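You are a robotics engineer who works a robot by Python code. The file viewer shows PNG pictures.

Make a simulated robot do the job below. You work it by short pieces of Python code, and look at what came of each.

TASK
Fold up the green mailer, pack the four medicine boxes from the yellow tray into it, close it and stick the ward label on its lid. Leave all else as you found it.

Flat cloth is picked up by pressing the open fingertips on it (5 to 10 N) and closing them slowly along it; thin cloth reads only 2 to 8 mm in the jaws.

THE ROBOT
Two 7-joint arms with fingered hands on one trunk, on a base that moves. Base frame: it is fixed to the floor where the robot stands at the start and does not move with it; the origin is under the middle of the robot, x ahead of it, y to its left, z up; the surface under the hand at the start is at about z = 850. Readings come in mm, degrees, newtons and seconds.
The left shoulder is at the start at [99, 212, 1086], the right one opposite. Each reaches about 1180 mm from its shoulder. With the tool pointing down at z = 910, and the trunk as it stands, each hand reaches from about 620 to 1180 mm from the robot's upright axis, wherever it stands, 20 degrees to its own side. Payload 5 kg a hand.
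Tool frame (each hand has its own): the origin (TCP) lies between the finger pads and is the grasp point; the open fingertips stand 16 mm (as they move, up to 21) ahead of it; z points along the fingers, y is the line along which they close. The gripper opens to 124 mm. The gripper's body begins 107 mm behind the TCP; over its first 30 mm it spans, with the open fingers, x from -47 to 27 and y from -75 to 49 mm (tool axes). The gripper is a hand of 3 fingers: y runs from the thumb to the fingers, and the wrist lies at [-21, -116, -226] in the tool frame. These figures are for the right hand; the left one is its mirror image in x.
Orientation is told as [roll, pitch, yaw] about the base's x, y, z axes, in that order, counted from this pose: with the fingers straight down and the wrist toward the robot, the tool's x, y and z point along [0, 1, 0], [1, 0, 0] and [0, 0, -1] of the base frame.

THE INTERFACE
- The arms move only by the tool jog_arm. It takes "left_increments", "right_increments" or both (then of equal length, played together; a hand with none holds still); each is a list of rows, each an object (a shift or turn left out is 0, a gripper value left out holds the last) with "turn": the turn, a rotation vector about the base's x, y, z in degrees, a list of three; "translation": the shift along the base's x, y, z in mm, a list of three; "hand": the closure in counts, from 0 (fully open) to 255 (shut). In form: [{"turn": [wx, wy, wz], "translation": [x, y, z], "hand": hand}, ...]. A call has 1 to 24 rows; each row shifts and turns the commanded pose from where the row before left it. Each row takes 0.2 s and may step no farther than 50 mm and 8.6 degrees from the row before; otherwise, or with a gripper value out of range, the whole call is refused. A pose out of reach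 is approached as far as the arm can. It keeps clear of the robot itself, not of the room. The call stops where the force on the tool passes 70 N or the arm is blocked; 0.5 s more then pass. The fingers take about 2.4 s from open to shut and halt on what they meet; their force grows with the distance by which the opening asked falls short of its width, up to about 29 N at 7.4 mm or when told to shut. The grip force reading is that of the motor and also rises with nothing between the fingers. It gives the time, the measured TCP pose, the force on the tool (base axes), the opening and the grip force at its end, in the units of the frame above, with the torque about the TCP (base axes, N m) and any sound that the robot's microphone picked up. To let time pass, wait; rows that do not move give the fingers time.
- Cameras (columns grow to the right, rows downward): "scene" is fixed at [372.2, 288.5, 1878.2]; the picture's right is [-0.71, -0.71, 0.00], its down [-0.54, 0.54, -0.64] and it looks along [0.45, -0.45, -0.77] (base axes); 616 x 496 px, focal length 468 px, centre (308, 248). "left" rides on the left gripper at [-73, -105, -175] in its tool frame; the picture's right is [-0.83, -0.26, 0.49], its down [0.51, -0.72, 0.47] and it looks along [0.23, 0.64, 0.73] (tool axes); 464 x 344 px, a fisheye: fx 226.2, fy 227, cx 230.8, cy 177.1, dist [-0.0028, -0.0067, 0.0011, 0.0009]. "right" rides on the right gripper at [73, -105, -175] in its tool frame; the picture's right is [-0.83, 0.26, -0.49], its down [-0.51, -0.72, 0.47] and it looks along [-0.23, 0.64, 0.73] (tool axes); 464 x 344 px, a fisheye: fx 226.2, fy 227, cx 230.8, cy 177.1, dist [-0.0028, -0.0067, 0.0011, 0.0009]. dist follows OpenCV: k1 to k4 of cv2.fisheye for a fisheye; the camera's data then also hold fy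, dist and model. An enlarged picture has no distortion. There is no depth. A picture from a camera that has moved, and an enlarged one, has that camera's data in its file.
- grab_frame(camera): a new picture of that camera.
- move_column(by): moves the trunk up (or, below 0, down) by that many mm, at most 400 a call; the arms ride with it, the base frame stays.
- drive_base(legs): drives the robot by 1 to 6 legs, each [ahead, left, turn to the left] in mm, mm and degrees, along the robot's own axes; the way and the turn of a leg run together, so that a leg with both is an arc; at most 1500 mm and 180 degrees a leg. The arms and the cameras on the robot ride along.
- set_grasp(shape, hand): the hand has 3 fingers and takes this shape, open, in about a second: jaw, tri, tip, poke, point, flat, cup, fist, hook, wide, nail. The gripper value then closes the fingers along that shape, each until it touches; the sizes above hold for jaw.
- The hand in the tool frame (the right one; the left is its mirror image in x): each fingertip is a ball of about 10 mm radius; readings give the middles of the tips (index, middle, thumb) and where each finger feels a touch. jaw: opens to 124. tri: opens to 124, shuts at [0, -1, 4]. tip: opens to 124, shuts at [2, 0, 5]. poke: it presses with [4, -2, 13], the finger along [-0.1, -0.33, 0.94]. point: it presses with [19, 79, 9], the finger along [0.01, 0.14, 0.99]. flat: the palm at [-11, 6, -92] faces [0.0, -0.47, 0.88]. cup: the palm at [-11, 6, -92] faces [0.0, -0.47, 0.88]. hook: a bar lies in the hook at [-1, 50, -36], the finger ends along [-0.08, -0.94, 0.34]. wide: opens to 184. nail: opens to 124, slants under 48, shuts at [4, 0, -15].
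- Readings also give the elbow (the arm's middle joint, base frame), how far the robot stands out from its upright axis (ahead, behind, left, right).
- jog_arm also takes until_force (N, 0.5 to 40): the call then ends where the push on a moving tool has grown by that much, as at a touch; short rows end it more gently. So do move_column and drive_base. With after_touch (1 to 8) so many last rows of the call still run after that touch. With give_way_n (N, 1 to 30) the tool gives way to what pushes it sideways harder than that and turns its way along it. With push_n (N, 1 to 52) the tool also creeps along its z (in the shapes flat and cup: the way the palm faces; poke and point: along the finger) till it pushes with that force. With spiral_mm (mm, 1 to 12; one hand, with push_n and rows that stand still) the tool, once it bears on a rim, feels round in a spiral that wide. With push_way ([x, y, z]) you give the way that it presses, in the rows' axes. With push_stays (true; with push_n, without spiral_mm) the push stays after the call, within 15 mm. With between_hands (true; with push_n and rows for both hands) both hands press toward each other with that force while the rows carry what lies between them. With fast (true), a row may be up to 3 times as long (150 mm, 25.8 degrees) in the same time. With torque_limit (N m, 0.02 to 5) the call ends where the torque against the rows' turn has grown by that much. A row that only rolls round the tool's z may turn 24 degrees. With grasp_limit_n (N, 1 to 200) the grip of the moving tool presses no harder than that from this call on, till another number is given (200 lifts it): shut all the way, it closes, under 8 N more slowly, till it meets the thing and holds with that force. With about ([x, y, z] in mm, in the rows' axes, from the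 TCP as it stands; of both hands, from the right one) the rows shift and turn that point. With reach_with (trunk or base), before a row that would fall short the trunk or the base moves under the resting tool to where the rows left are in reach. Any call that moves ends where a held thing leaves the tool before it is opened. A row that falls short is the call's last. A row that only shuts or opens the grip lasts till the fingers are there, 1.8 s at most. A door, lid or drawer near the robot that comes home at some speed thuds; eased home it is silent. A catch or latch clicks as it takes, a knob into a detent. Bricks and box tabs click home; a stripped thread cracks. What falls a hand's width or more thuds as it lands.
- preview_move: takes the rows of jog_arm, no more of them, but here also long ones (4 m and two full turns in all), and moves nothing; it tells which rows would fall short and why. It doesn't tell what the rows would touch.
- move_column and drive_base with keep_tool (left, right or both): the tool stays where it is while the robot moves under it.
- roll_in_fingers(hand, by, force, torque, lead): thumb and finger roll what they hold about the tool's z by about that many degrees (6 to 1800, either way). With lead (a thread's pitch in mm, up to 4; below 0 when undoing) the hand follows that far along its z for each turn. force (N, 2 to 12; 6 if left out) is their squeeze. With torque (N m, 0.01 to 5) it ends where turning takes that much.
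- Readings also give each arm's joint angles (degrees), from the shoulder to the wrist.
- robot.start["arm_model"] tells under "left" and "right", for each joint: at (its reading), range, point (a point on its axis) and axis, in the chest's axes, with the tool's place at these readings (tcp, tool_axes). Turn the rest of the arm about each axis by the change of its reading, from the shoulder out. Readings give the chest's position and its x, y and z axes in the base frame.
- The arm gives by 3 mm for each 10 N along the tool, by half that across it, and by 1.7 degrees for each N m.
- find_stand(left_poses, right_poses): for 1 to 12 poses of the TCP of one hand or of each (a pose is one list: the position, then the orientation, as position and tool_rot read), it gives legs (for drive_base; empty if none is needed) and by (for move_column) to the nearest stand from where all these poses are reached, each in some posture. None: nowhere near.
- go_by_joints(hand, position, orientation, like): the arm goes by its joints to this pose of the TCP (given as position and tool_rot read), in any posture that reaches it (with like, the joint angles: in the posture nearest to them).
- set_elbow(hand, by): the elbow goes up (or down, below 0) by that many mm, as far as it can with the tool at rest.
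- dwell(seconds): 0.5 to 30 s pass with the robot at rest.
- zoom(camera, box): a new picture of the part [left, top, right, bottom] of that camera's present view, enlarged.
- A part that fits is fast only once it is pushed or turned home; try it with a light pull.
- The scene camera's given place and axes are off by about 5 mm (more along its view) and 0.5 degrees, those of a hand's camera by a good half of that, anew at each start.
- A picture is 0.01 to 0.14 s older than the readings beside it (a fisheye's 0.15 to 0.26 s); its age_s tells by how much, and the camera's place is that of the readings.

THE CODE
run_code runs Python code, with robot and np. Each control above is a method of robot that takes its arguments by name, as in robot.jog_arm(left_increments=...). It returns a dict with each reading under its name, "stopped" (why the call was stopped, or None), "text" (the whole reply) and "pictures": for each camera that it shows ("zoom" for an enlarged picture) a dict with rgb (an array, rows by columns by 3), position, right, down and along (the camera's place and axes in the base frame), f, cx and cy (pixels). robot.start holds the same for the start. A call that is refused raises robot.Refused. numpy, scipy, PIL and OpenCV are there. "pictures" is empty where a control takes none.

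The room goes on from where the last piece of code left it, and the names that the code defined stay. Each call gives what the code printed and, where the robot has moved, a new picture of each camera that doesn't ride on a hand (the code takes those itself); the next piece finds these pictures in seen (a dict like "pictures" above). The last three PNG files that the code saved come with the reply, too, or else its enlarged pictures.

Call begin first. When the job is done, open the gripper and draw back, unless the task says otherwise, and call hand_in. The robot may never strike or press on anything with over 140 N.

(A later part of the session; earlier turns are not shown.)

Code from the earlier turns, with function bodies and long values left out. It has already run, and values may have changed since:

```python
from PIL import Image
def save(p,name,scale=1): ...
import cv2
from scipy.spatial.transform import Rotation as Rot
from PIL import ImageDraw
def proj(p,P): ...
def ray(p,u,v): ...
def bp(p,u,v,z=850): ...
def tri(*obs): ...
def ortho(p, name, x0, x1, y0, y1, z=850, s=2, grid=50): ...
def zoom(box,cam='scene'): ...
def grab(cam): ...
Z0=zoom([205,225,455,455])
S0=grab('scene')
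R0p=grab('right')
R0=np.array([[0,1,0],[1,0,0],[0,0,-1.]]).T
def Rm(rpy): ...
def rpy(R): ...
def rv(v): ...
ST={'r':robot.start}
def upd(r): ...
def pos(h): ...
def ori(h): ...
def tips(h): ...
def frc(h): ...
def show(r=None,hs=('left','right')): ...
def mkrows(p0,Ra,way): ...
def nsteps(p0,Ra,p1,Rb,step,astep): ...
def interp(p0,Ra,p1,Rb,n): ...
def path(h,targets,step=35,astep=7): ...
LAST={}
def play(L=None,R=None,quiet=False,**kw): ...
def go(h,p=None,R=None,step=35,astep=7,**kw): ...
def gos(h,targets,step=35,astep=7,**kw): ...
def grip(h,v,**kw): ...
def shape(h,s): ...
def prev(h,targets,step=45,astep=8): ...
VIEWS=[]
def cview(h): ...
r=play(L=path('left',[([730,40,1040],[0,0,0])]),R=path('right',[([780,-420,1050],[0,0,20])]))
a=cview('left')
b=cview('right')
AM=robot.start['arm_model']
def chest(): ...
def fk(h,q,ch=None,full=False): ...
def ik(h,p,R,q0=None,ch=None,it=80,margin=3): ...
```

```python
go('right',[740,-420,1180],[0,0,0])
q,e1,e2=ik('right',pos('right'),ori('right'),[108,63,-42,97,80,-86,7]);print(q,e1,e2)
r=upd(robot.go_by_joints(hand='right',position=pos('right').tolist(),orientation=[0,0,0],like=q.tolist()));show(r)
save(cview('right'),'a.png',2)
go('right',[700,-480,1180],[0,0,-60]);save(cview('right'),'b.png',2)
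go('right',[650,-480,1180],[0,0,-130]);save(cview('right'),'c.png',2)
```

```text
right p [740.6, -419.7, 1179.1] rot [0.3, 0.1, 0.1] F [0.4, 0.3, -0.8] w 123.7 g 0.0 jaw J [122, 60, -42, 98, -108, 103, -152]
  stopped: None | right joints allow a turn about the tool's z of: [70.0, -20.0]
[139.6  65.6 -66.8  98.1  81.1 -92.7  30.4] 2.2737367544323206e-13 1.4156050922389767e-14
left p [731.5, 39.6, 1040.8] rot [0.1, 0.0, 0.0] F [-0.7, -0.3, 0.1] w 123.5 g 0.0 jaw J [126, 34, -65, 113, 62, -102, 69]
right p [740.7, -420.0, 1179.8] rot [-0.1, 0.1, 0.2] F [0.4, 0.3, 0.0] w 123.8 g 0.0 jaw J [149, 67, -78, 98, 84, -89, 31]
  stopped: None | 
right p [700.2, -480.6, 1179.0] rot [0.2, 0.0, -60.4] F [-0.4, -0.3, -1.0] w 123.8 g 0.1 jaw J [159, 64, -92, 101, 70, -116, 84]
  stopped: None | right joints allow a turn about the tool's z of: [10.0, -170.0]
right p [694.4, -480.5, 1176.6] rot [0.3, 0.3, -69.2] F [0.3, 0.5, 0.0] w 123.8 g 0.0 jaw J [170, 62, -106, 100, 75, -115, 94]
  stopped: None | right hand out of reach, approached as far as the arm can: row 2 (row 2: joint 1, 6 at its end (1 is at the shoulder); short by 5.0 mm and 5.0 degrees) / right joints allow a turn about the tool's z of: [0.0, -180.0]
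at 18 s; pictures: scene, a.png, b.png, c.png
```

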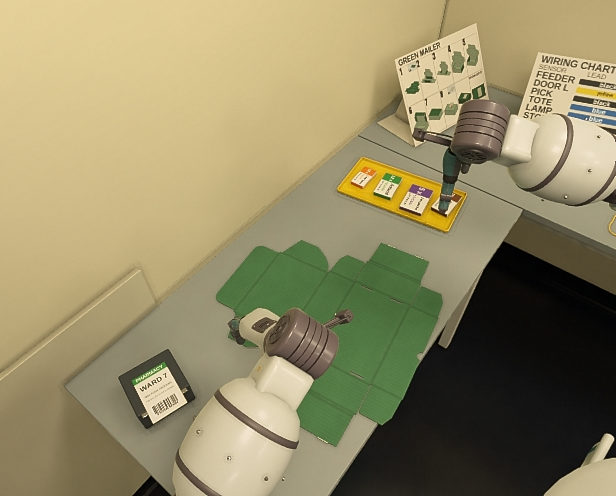

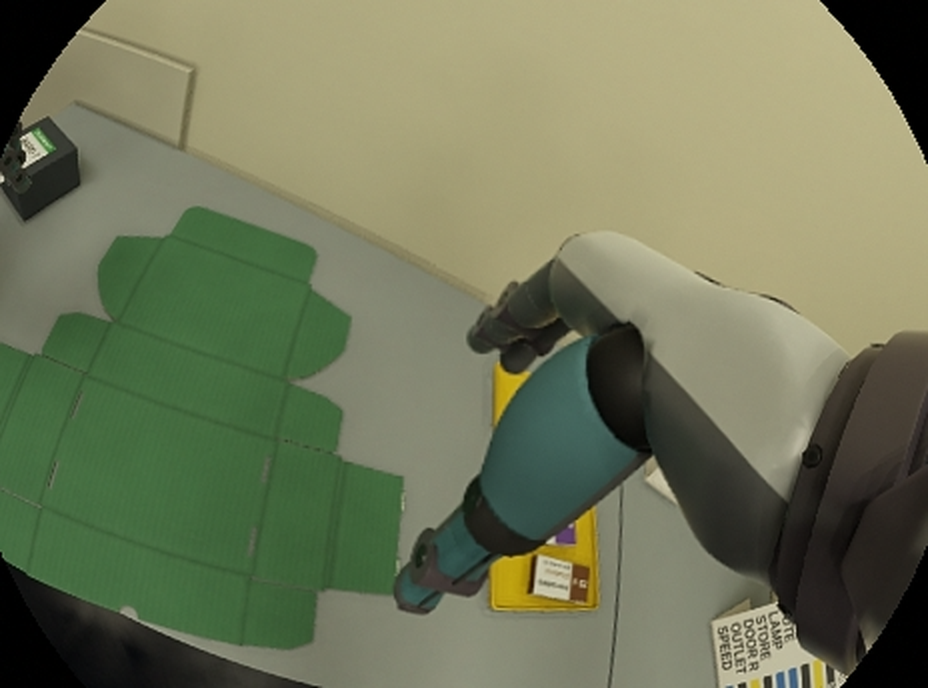

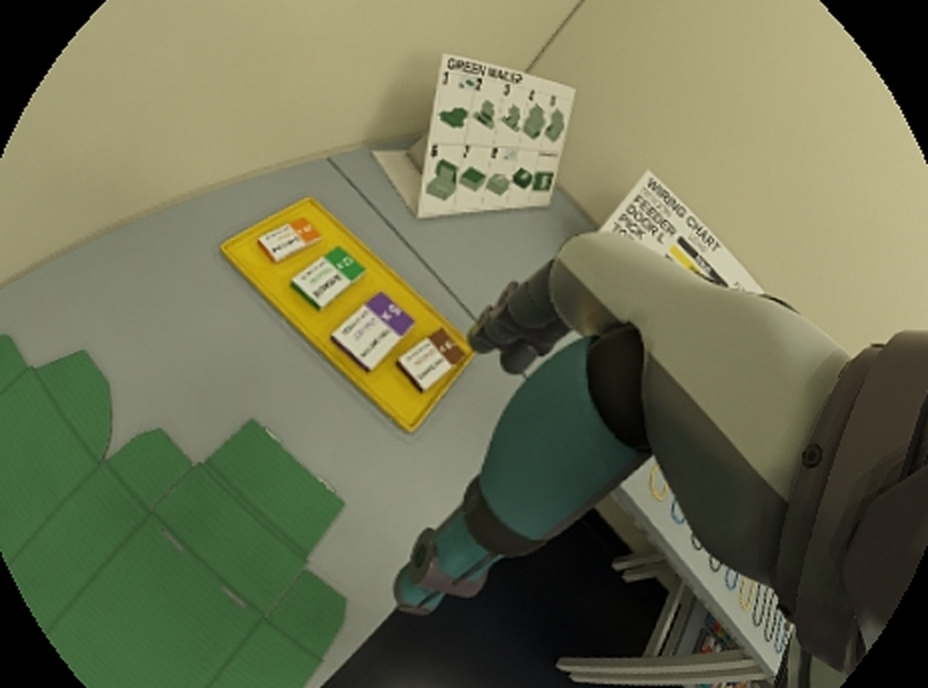

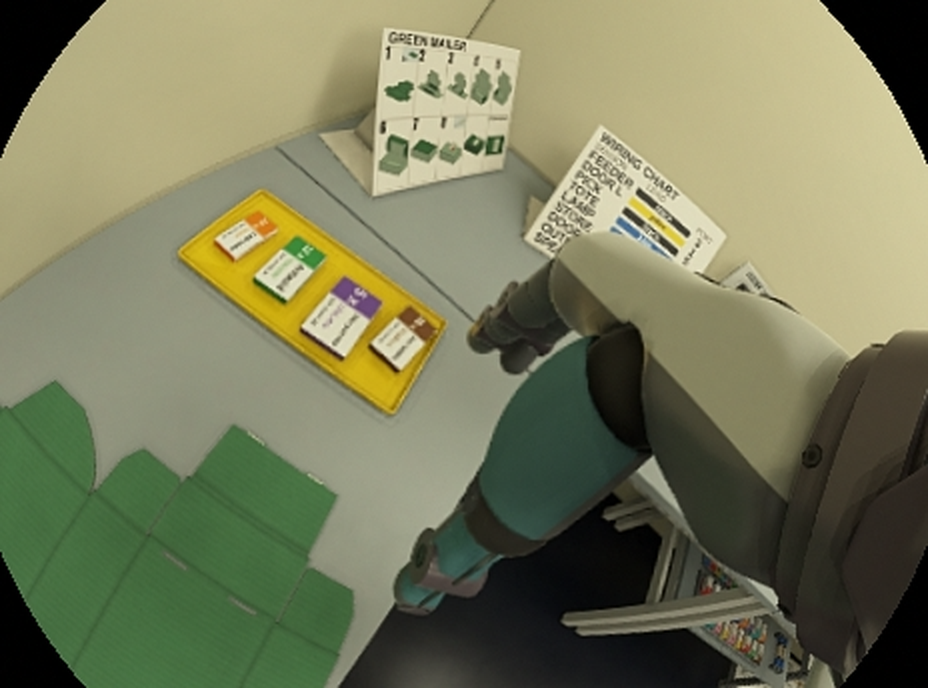

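```python
go('right',[800,-400,1100],[0,0,-10],quiet=True);cview('right')
go('right',[820,-380,1000],[0,0,0],quiet=True);a=cview('right')
go('right',[760,-450,1000],[0,0,40],quiet=True);cview('right')
go('right',[780,-520,1100],[0,0,0],quiet=True);cview('right')
go('left',[820,-50,1100],[0,0,0],quiet=True);cview('left')
go('left',[820,-60,990],[0,0,10],quiet=True);b=cview('left')
go('left',[750,30,1000],[0,0,-30],quiet=True);cview('left')
go('left',[720,120,1120],[0,0,-10],quiet=True);cview('left')
go('left',[700,260,1100],[0,0,0]);
Z1=zoom([205,225,455,455]);save(Z1,'c.png',1.5)
save(a,'a.png',2);save(b,'b.png',2);print(len(VIEWS))
```

```text
left p [700.0, 259.6, 1100.7] rot [-0.1, -0.2, -0.1] F [-0.4, -0.7, -0.7] w 123.5 g 0.0 jaw J [127, 59, -58, 117, 74, -98, 52]
  stopped: None | left joints allow a turn about the tool's z of: [180.0, -90.0]
15
at 37 s; pictures: scene, c.png, a.png, b.png
```

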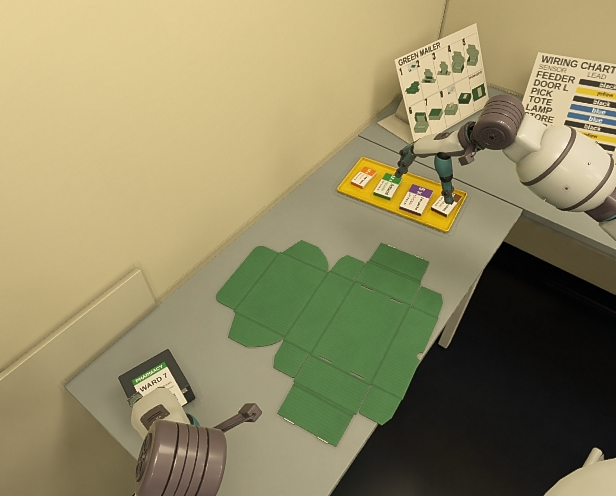

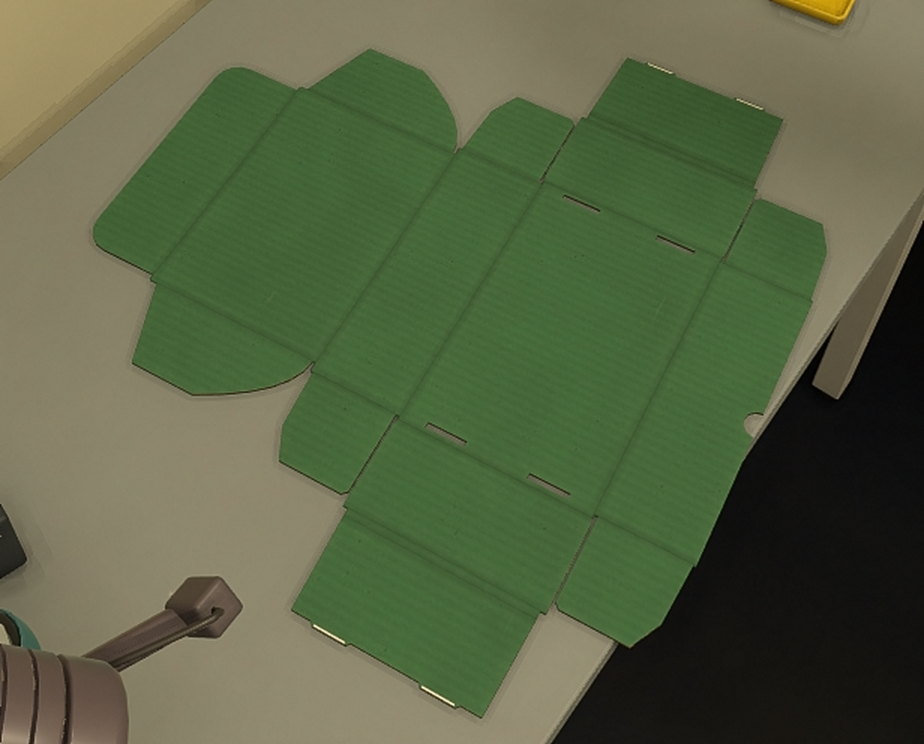

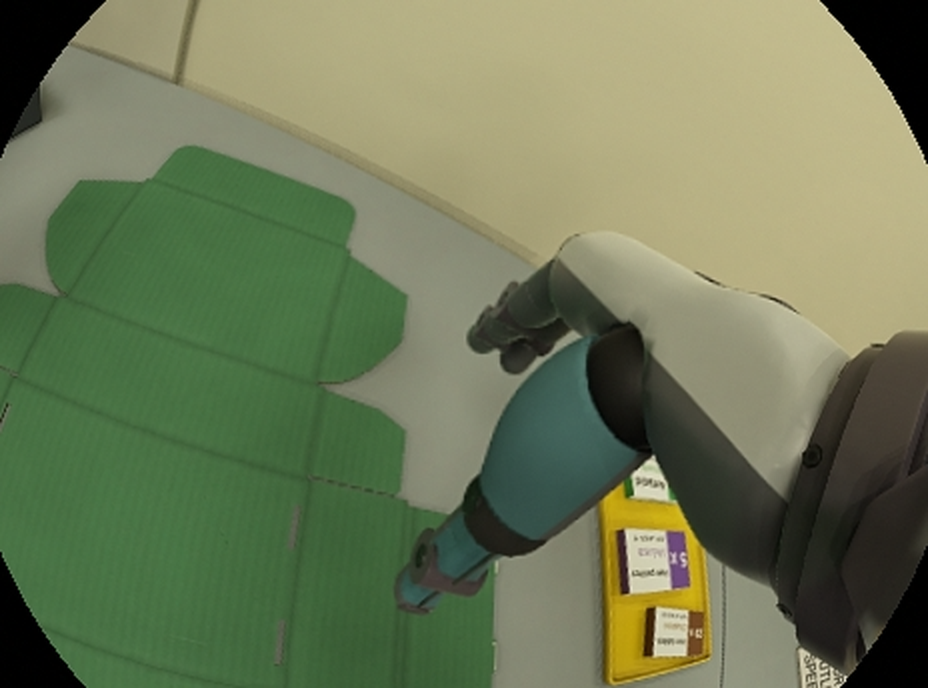

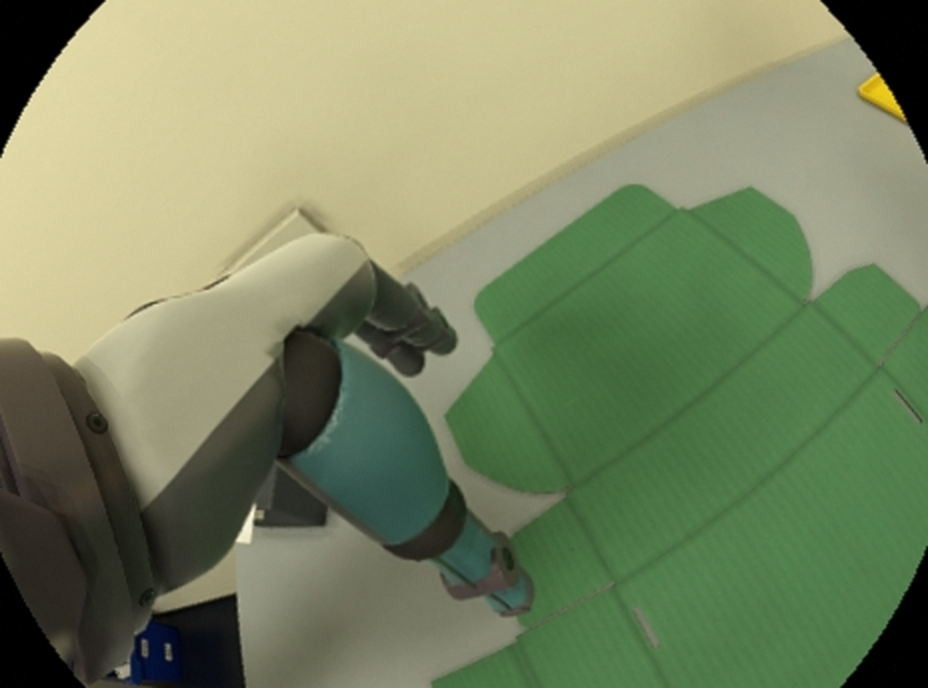

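```python
from scipy.optimize import least_squares
def oarr(p,x0,x1,y0,y1,z,s): return np.array(ortho(p,None,x0,x1,y0,y1,z,s,0)).astype(np.float32)
def green(a):
    return np.clip(((a[...,1]-a[...,0])/(a.sum(-1)/3+8)),-0.1,0.5).astype(np.float32)
feat=[(915,23),(862,8),(818,-72),(778,-2),(724,-18),(691,66),(551,26),(567,-57),(965,-36),(1022,-253),(1013,-328),(880,-298),(882,-379),(828,-396),(618,-454),(672,-441),(706,-103),(626,-126),(770,-331),(690,-354),(1035,-28),(1088,-228),(843,-483),(702,-520),(741,-88),(587,-132),(807,-326),(652,-368)]
obs=[]
for j,(fx,fy) in enumerate(feat):
    T=green(oarr(Z1,fx-20,fx+20,fy-20,fy+20,852,2));T=cv2.GaussianBlur(T,(0,0),2)
    obs.append(('s',0,j,proj(Z1,[fx,fy,852])))
    for i,p in enumerate(VIEWS):
        uv=proj(p,[fx+8,fy-3,852])
        if not(8<uv[0]<456 and 8<uv[1]<336) or np.hypot(uv[0]-231,uv[1]-177)>235: continue
        A=green(oarr(p,fx+8-36,fx+8+36,fy-3-36,fy-3+36,852,2));A=cv2.GaussianBlur(A,(0,0),1)
        m=cv2.matchTemplate(A,T,cv2.TM_CCOEFF_NORMED);_,mx,_,loc=cv2.minMaxLoc(m)
        if mx>0.88 and 0<loc[0]<m.shape[1]-1 and 0<loc[1]<m.shape[0]-1:
            X=fx+8+36-loc[1]/2-20;Y=fy-3+36-loc[0]/2-20
            obs.append((p['hand'],i,j,proj(p,[X,Y,852])))
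print(len(obs))
def corr(p,c,kind):
    q=dict(p);Rc=np.array([p['right'],p['down'],p['along']]).T
    U,_,Vt=np.linalg.svd(Rc);Rc=U@Vt
    q['position']=p['position']+Rc@c[:3];Rn=Rc@rv(c[3:]);q['right'],q['down'],q['along']=Rn.T
    return q
def res(x):
    cs={'s':x[:6],'left':x[6:12],'right':x[12:18]};z=x[18];P=x[19:].reshape(-1,2)
    cams={('s',0):corr(Z1,cs['s'],0)}
    for i,p in enumerate(VIEWS): cams[(p['hand'],i)]=corr(p,cs[p['hand']],0)
    out=[(proj(cams[(h,i)],[*P[j],z])-uv)/(0.5 if h!='s' else 0.5) for h,i,j,uv in obs]
    pri=np.r_[x[:3]/5,x[3:6]/0.5,x[6:9]/3,x[9:12]/0.3,x[12:15]/3,x[15:18]/0.3]
    return np.r_[np.concatenate(out),pri]
x0=np.r_[np.zeros(18),852,np.array(feat,float).ravel()]
sol=least_squares(res,x0,loss='soft_l1');x=sol.x
np.set_printoptions(precision=2)
print(x[:6],x[6:12],x[12:18],x[18]);rr=res(x)[:-18].reshape(-1,2)*0.5;print(np.median(np.linalg.norm(rr,axis=1)),np.percentile(np.linalg.norm(rr,axis=1),90))
print((x[19:].reshape(-1,2)-feat).mean(0))
np.set_printoptions(precision=1)
```

```text
301
[-1.14  2.79 -0.37  0.39 -0.15  0.15] [1.18 1.5  0.15 0.16 0.37 0.59] [-0.22  1.62 -2.47  0.05 -0.16 -0.22] 848.2801185317217
0.38816351637367785 0.7833498308765998
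[ 9.35 -3.16]
at 37 s; pictures: none, as the robot has not moved
```

```python
CC={'scene':x[:6].copy(),'left':x[6:12].copy(),'right':x[12:18].copy()}
FP=x[19:].reshape(-1,2)
def fixcam(p,cam):
    if cam=='scene': return corr(p,CC[cam],0)
    ref=robot.grab_frame(camera=cam)['pictures'][cam] if p.get('model')!='fisheye' else p
    c=corr(ref,CC[cam],0);Ra=np.array([ref['right'],ref['down'],ref['along']]).T;Rb=np.array([c['right'],c['down'],c['along']]).T
    D=Rb@np.linalg.inv(Ra);q=dict(p);q['position']=c['position']
    for k in('right','down','along'): q[k]=D@p[k]
    return q
def zoom(box,cam='scene'): return fixcam(robot.zoom(camera=cam,box=[int(b) for b in box])['pictures']['zoom'],cam)
def grab(cam): return fixcam(robot.grab_frame(camera=cam)['pictures'][cam],cam)
Z1c=corr(Z1,CC['scene'],0)
sl=FP[16:20];print(sl)
vv=(sl[0]+sl[1]-sl[2]-sl[3]);yaw=np.degrees(np.arctan2(-vv[0],vv[1]));C=sl.mean(0);print(C,yaw,np.linalg.norm(vv)/2)
BOX={'c':np.array([*C,848.3]),'yaw':yaw}
def BR(): return rv([0,0,BOX['yaw']])
def B(u,v=None,w=None):
    a=np.array(u,float) if v is None else np.array([u,v,w],float)
    return BOX['c']+a@BR().T
def iB(P): return (np.array(P)-BOX['c'])@BR()
def bortho(p,name,u0,u1,v0,v1,w=0,s=2,grid=20):
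    q=dict(p);q['position']=iB(p['position'])
    for k in('right','down','along'): q[k]=p[k]@BR()
    return ortho(q,name,u0,u1,v0,v1,w,s,grid)
bortho(Z1c,'a.png',-180,400,-310,310,0,2,20)
za=zoom([265,330,400,450]);bortho(za,'b.png',-170,170,60,300,0,4,10)
zb=zoom([210,235,345,355]);bortho(zb,'c.png',60,400,-200,200,0,3,10)
```

```text
[[ 714.3 -104.9]
 [ 633.8 -127.8]
 [ 778.6 -335. ]
 [ 698.  -357.7]]
[ 706.2 -231.3] 15.612980141407364 238.8138404539065
at 37 s; pictures: a.png, b.png, c.png
```

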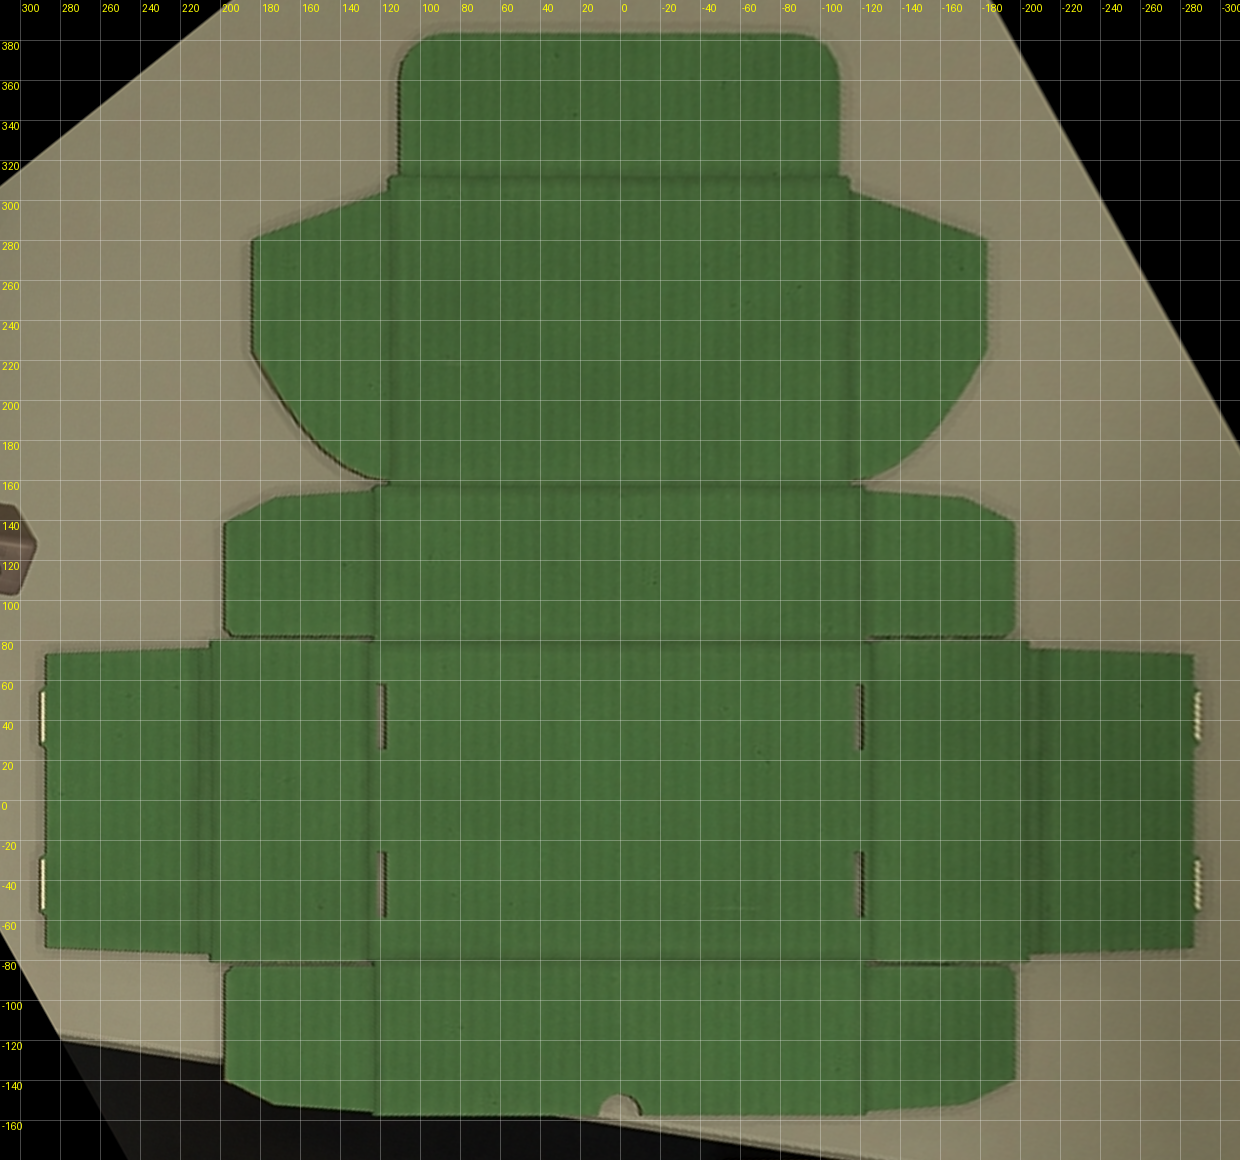

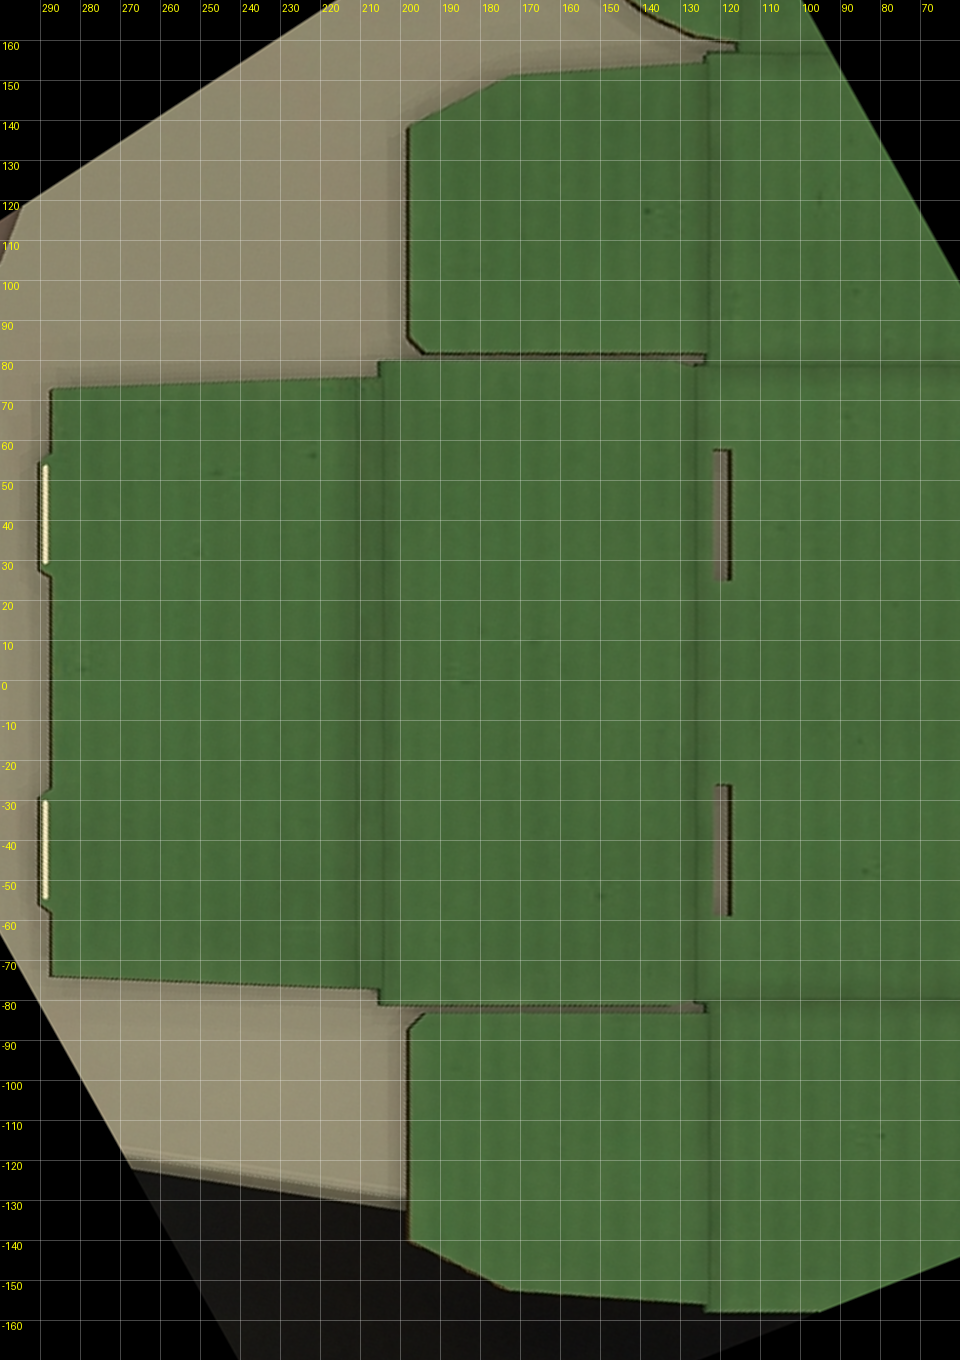

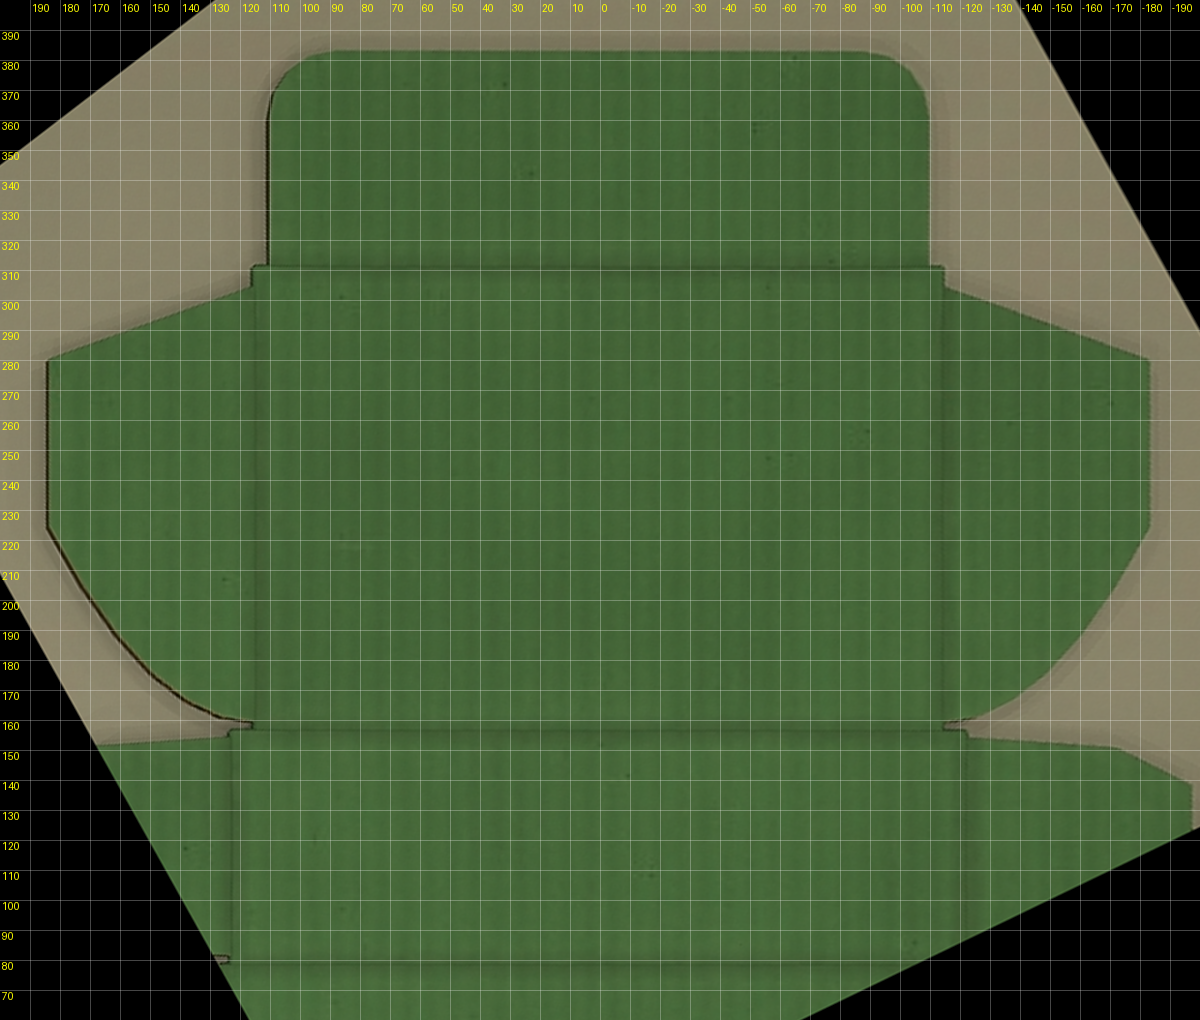

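```python
go('right',[760,-250,1100],[0,0,15],quiet=True)
def hz(h,name,half=45,off=(0,0,-40)):
    uv=proj(S0,pos(h)+ori(h)@np.array(off));p=zoom([uv[0]-half,uv[1]-half*0.8,uv[0]+half,uv[1]+half*0.8]);
    if name: save(p,name,1.5)
    return p
shape('right','nail');
for c in(100,150,180,210,255):
    r=grip('right',c);print(c,r['right_fingertips'])
    if c==180: hz('right','a.png');save(grab('right'),'b.png',2)
hz('right','c.png')
```

```text
right p [760.1, -250.2, 1101.3] rot [0.3, 0.0, 15.3] F [0.0, -0.4, 1.1] w 116.9 g 0.0 nail J [141, 58, -78, 106, 84, -80, 34]
  stopped: None | 
[[0.1, 70.9, 2.8], [-12.7, -4.2, -54.0], [-0.2, -72.1, 1.5]]
right p [760.2, -250.2, 1101.2] rot [0.3, 0.0, 15.4] F [-0.4, 0.4, -0.1] w 78.1 g 0.2 nail J [141, 58, -78, 106, 84, -80, 34]
  stopped: None | left_mean force: [0.2, 0.13, 0.17] / right_mean force: [-0.08, 0.14, 0.03] / right joints allow a turn about the tool's z of: [130.0, -170.0]
100 [[0.5, 47.4, 5.3], [-12.7, -3.7, -56.8], [-0.7, -49.3, 4.9]]
right p [760.2, -250.2, 1101.3] rot [0.3, 0.0, 15.4] F [0.2, -0.2, 0.1] w 51.3 g 0.1 nail J [141, 58, -78, 106, 84, -80, 34]
  stopped: None | left_mean force: [-0.26, -0.14, -0.23] / right_mean force: [-0.04, -0.21, 0.38] / right joints allow a turn about the tool's z of: [130.0, -170.0]
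150 [[2.4, 34.4, -12.1], [-12.7, -3.7, -56.8], [2.7, -36.1, -13.3]]
right p [760.2, -250.2, 1101.2] rot [0.3, 0.0, 15.4] F [-1.3, -0.3, -0.1] w 36.5 g 0.1 nail J [141, 58, -78, 106, 84, -80, 34]
  stopped: None | left_mean force: [0.03, -0.08, 0.08] / right_mean force: [-0.21, 0.21, 0.16] / right joints allow a turn about the tool's z of: [130.0, -170.0]
180 [[4.4, 27.9, -15.1], [-13.8, -4.0, -55.8], [3.3, -28.4, -17.3]]
right p [760.1, -250.2, 1101.2] rot [0.3, 0.0, 15.4] F [0.6, -0.1, -0.1] w 19.7 g 0.1 nail J [141, 58, -78, 106, 84, -80, 34]
  stopped: None | left_mean force: [-0.13, -0.05, -0.04] / right_mean force: [0.15, 0.04, -0.17] / right joints allow a turn about the tool's z of: [130.0, -170.0]
210 [[5.1, 16.9, -14.8], [-12.6, -5.0, -58.5], [2.6, -18.6, -16.5]]
right p [760.2, -250.2, 1101.2] rot [0.3, 0.0, 15.4] F [-0.4, 0.5, -0.5] w 0.1 g 28.6 nail J [141, 58, -78, 106, 84, -80, 34]
  stopped: None | left_mean force: [0.02, -0.02, 0.01] / right_mean force: [-0.23, 0.02, 0.05] / right joints allow a turn about the tool's z of: [130.0, -170.0]
255 [[8.1, 4.2, -14.1], [-13.4, -5.0, -59.9], [3.1, -9.0, -16.6]]
at 48 s; pictures: scene, a.png, b.png, c.png
```

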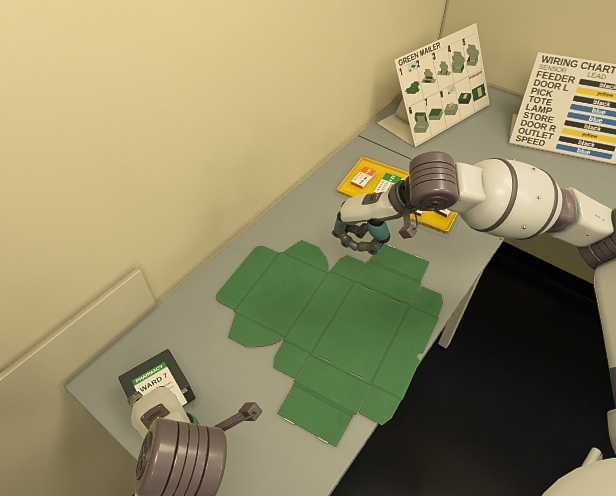

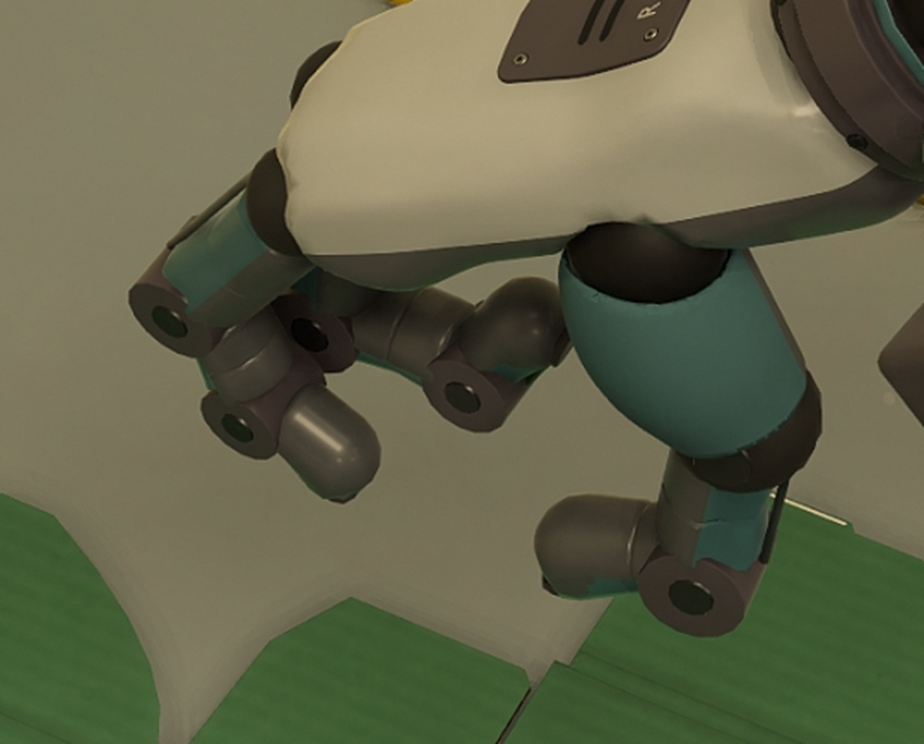

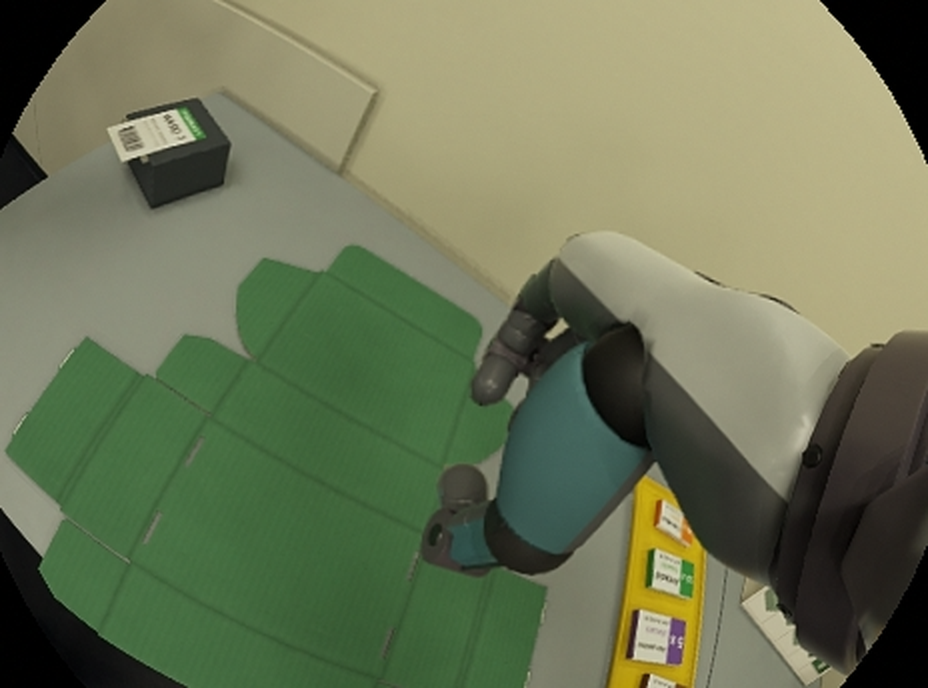

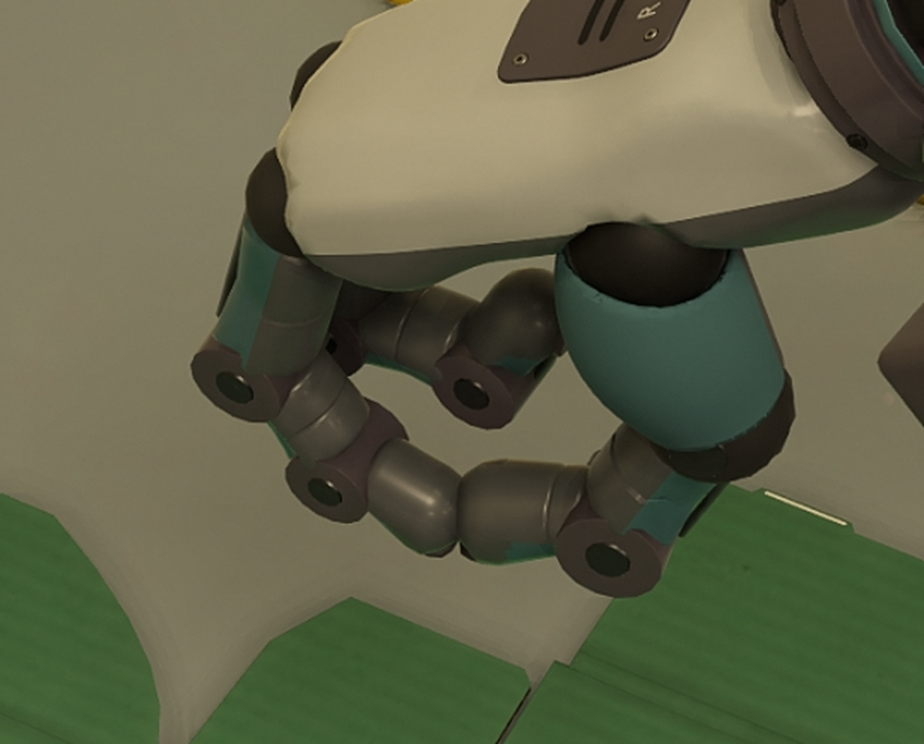

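```python
v=np.array([760,-250,1120])-S0['position'];v/=np.linalg.norm(v)
# tool x toward camera
ex=-v;ey=np.array([0.81,0.585,0]);ey-=ex*(ey@ex);ey/=np.linalg.norm(ey);Rs=np.array([ex,ey,np.cross(ex,ey)]).T
print(rpy(Rs),ik('right',np.array([760,-200,1120]),Rs))
go('right',[760,-230,1120],Rs)
def tortho(h,s=2.2,xp=0):
    uv=proj(S0,pos(h)+ori(h)@np.array([0,0,-80]));p=zoom([uv[0]-100,uv[1]-80,uv[0]+100,uv[1]+80])
    M=np.array([[0,0,-1],[0,-1,0],[-1,0,0]]).T  # up=-z, left=-y
    A=ori(h)@M;q=dict(p);q['position']=(p['position']-pos(h))@A
    for k in('right','down','along'): q[k]=p[k]@A
    return ortho(q,None,-30,250,-150,170,xp,s,20)
def mosaic(ims,name,nc=2):
    w=max(i.width for i in ims);h=max(i.height for i in ims);nr=(len(ims)+nc-1)//nc
    M=Image.new('RGB',(w*nc,h*nr))
    for k,i in enumerate(ims): M.paste(i,((k%nc)*w,(k//nc)*h))
    M.save(name)
ims=[]
grip('right',170);ims.append(tortho('right'))
for s in['point','poke','flat','hook']:
    shape('right',s);ims.append(tortho('right'))
shape('right','tip');ims.append(tortho('right'));r=grip('right',235);print(r['right_fingertips']);ims.append(tortho('right'))
shape('right','jaw');ims.append(tortho('right'));r=grip('right',200);print(r['right_fingertips']);ims.append(tortho('right'));r=grip('right',255);print(r['right_fingertips']);ims.append(tortho('right'))
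shape('right','wide');ims.append(tortho('right'))
mosaic(ims[:4],'a.png');mosaic(ims[4:8],'b.png');mosaic(ims[8:],'c.png')
```

```text
[48.8  0.  35.8] (array([109.8,  48.6, -41.2,  85.5, 117.3, -83.2,  20.1]), np.float64(1.4210854715202004e-13), np.float64(2.6139339978941934e-14))
right p [761.0, -231.6, 1120.2] rot [48.8, 0.3, 35.9] F [0.1, -1.3, 1.0] w 0.1 g 29.0 nail J [125, 57, -66, 84, 132, -75, 11]
  stopped: None | right joints allow a turn about the tool's z of: [130.0, -90.0]
right p [760.7, -231.7, 1120.1] rot [48.8, 0.4, 35.9] F [0.4, 0.4, -0.2] w 40.5 g 0.0 nail J [125, 57, -66, 84, 132, -75, 11]
  stopped: None | left_mean force: [0.11, 0.07, 0.12] / right_mean force: [0.26, -0.18, -0.08] / right joints allow a turn about the tool's z of: [130.0, -90.0]
right p [760.6, -231.8, 1120.1] rot [48.8, 0.4, 35.9] F [0.7, -0.3, -0.5] w 0.0 g 0.0 point J [125, 57, -66, 84, 132, -75, 11]
  stopped: None | 
[[19.1, 79.9, -0.8], [-14.1, -9.2, -63.6], [23.3, 39.6, -32.9]]
right p [760.6, -232.0, 1120.1] rot [48.8, 0.3, 35.9] F [-0.4, -0.4, 0.2] w 0.0 g 0.0 poke J [125, 57, -66, 84, 132, -75, 11]
  stopped: None | 
[[3.7, 5.0, 4.4], [-12.1, -3.6, -50.2], [16.8, -1.9, -44.0]]
right p [760.9, -231.5, 1120.2] rot [48.8, 0.4, 35.9] F [-0.5, -0.6, -0.8] w 0.0 g 0.0 flat J [125, 57, -66, 83, 132, -75, 11]
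  stopped: None | 
[[14.0, 114.1, -24.1], [-15.2, 124.1, -16.7], [55.4, 68.2, -57.9]]
right p [760.7, -231.7, 1120.1] rot [48.8, 0.4, 35.9] F [0.3, 0.5, 0.4] w 39.7 g 0.0 hook J [125, 57, -66, 84, 132, -75, 11]
  stopped: None | 
[[12.3, 42.5, -18.8], [-15.2, 48.5, -10.5], [61.2, 59.8, -51.9]]
right p [760.7, -231.9, 1120.0] rot [48.8, 0.3, 35.9] F [-0.2, -0.5, -0.5] w 112.8 g 0.2 tip J [125, 57, -66, 84, 132, -75, 11]
  stopped: None | 
[[0.0, 70.4, 2.8], [-13.3, -3.7, -54.4], [3.7, -68.3, 4.4]]
right p [760.7, -231.7, 1120.0] rot [48.8, 0.4, 35.9] F [0.9, 0.2, -0.7] w 8.8 g 0.0 tip J [125, 57, -66, 84, 132, -75, 11]
  stopped: None | left_mean force: [0.04, 0.12, -0.17] / right_mean force: [0.09, -0.03, -0.02] / right joints allow a turn about the tool's z of: [130.0, -90.0]
[[3.5, 6.6, 2.9], [-13.5, -4.5, -60.7], [0.0, -10.1, 1.3]]
right p [760.8, -231.7, 1120.0] rot [48.8, 0.4, 35.9] F [0.2, -0.5, -0.2] w 114.0 g 0.0 jaw J [125, 57, -66, 84, 132, -75, 11]
  stopped: None | 
[[8.7, 70.9, 4.0], [-15.8, 66.2, 4.8], [0.1, -70.8, 3.1]]
right p [760.7, -231.7, 1120.0] rot [48.8, 0.4, 35.9] F [0.9, 0.5, 0.0] w 28.9 g 0.2 jaw J [125, 57, -66, 84, 132, -75, 11]
  stopped: None | left_mean force: [0.03, 0.09, 0.03] / right_mean force: [0.11, -0.09, 0.17] / right joints allow a turn about the tool's z of: [130.0, -90.0]
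[[9.5, 22.5, 4.6], [-16.3, 22.3, 4.7], [-0.4, -23.4, 3.3]]
right p [760.8, -231.7, 1120.0] rot [48.8, 0.4, 35.9] F [-0.5, 0.9, -0.2] w 0.0 g 28.7 jaw J [125, 57, -66, 84, 132, -75, 11]
  stopped: None | left_mean force: [-0.31, -0.08, -0.16] / right_mean force: [0.04, 0.14, 0.03] / right joints allow a turn about the tool's z of: [130.0, -90.0]
[[9.1, 6.6, 4.5], [-14.4, 1.7, 3.9], [-1.2, -6.1, 2.0]]
right p [760.8, -231.7, 1120.1] rot [48.8, 0.3, 35.9] F [-0.1, -0.1, -1.2] w 175.1 g 0.1 wide J [125, 57, -66, 84, 132, -75, 11]
  stopped: None | 
[[8.8, 96.8, -14.4], [-15.9, 99.6, -15.2], [-2.2, -100.5, -16.2]]
at 66 s; pictures: scene, a.png, b.png, c.png
```

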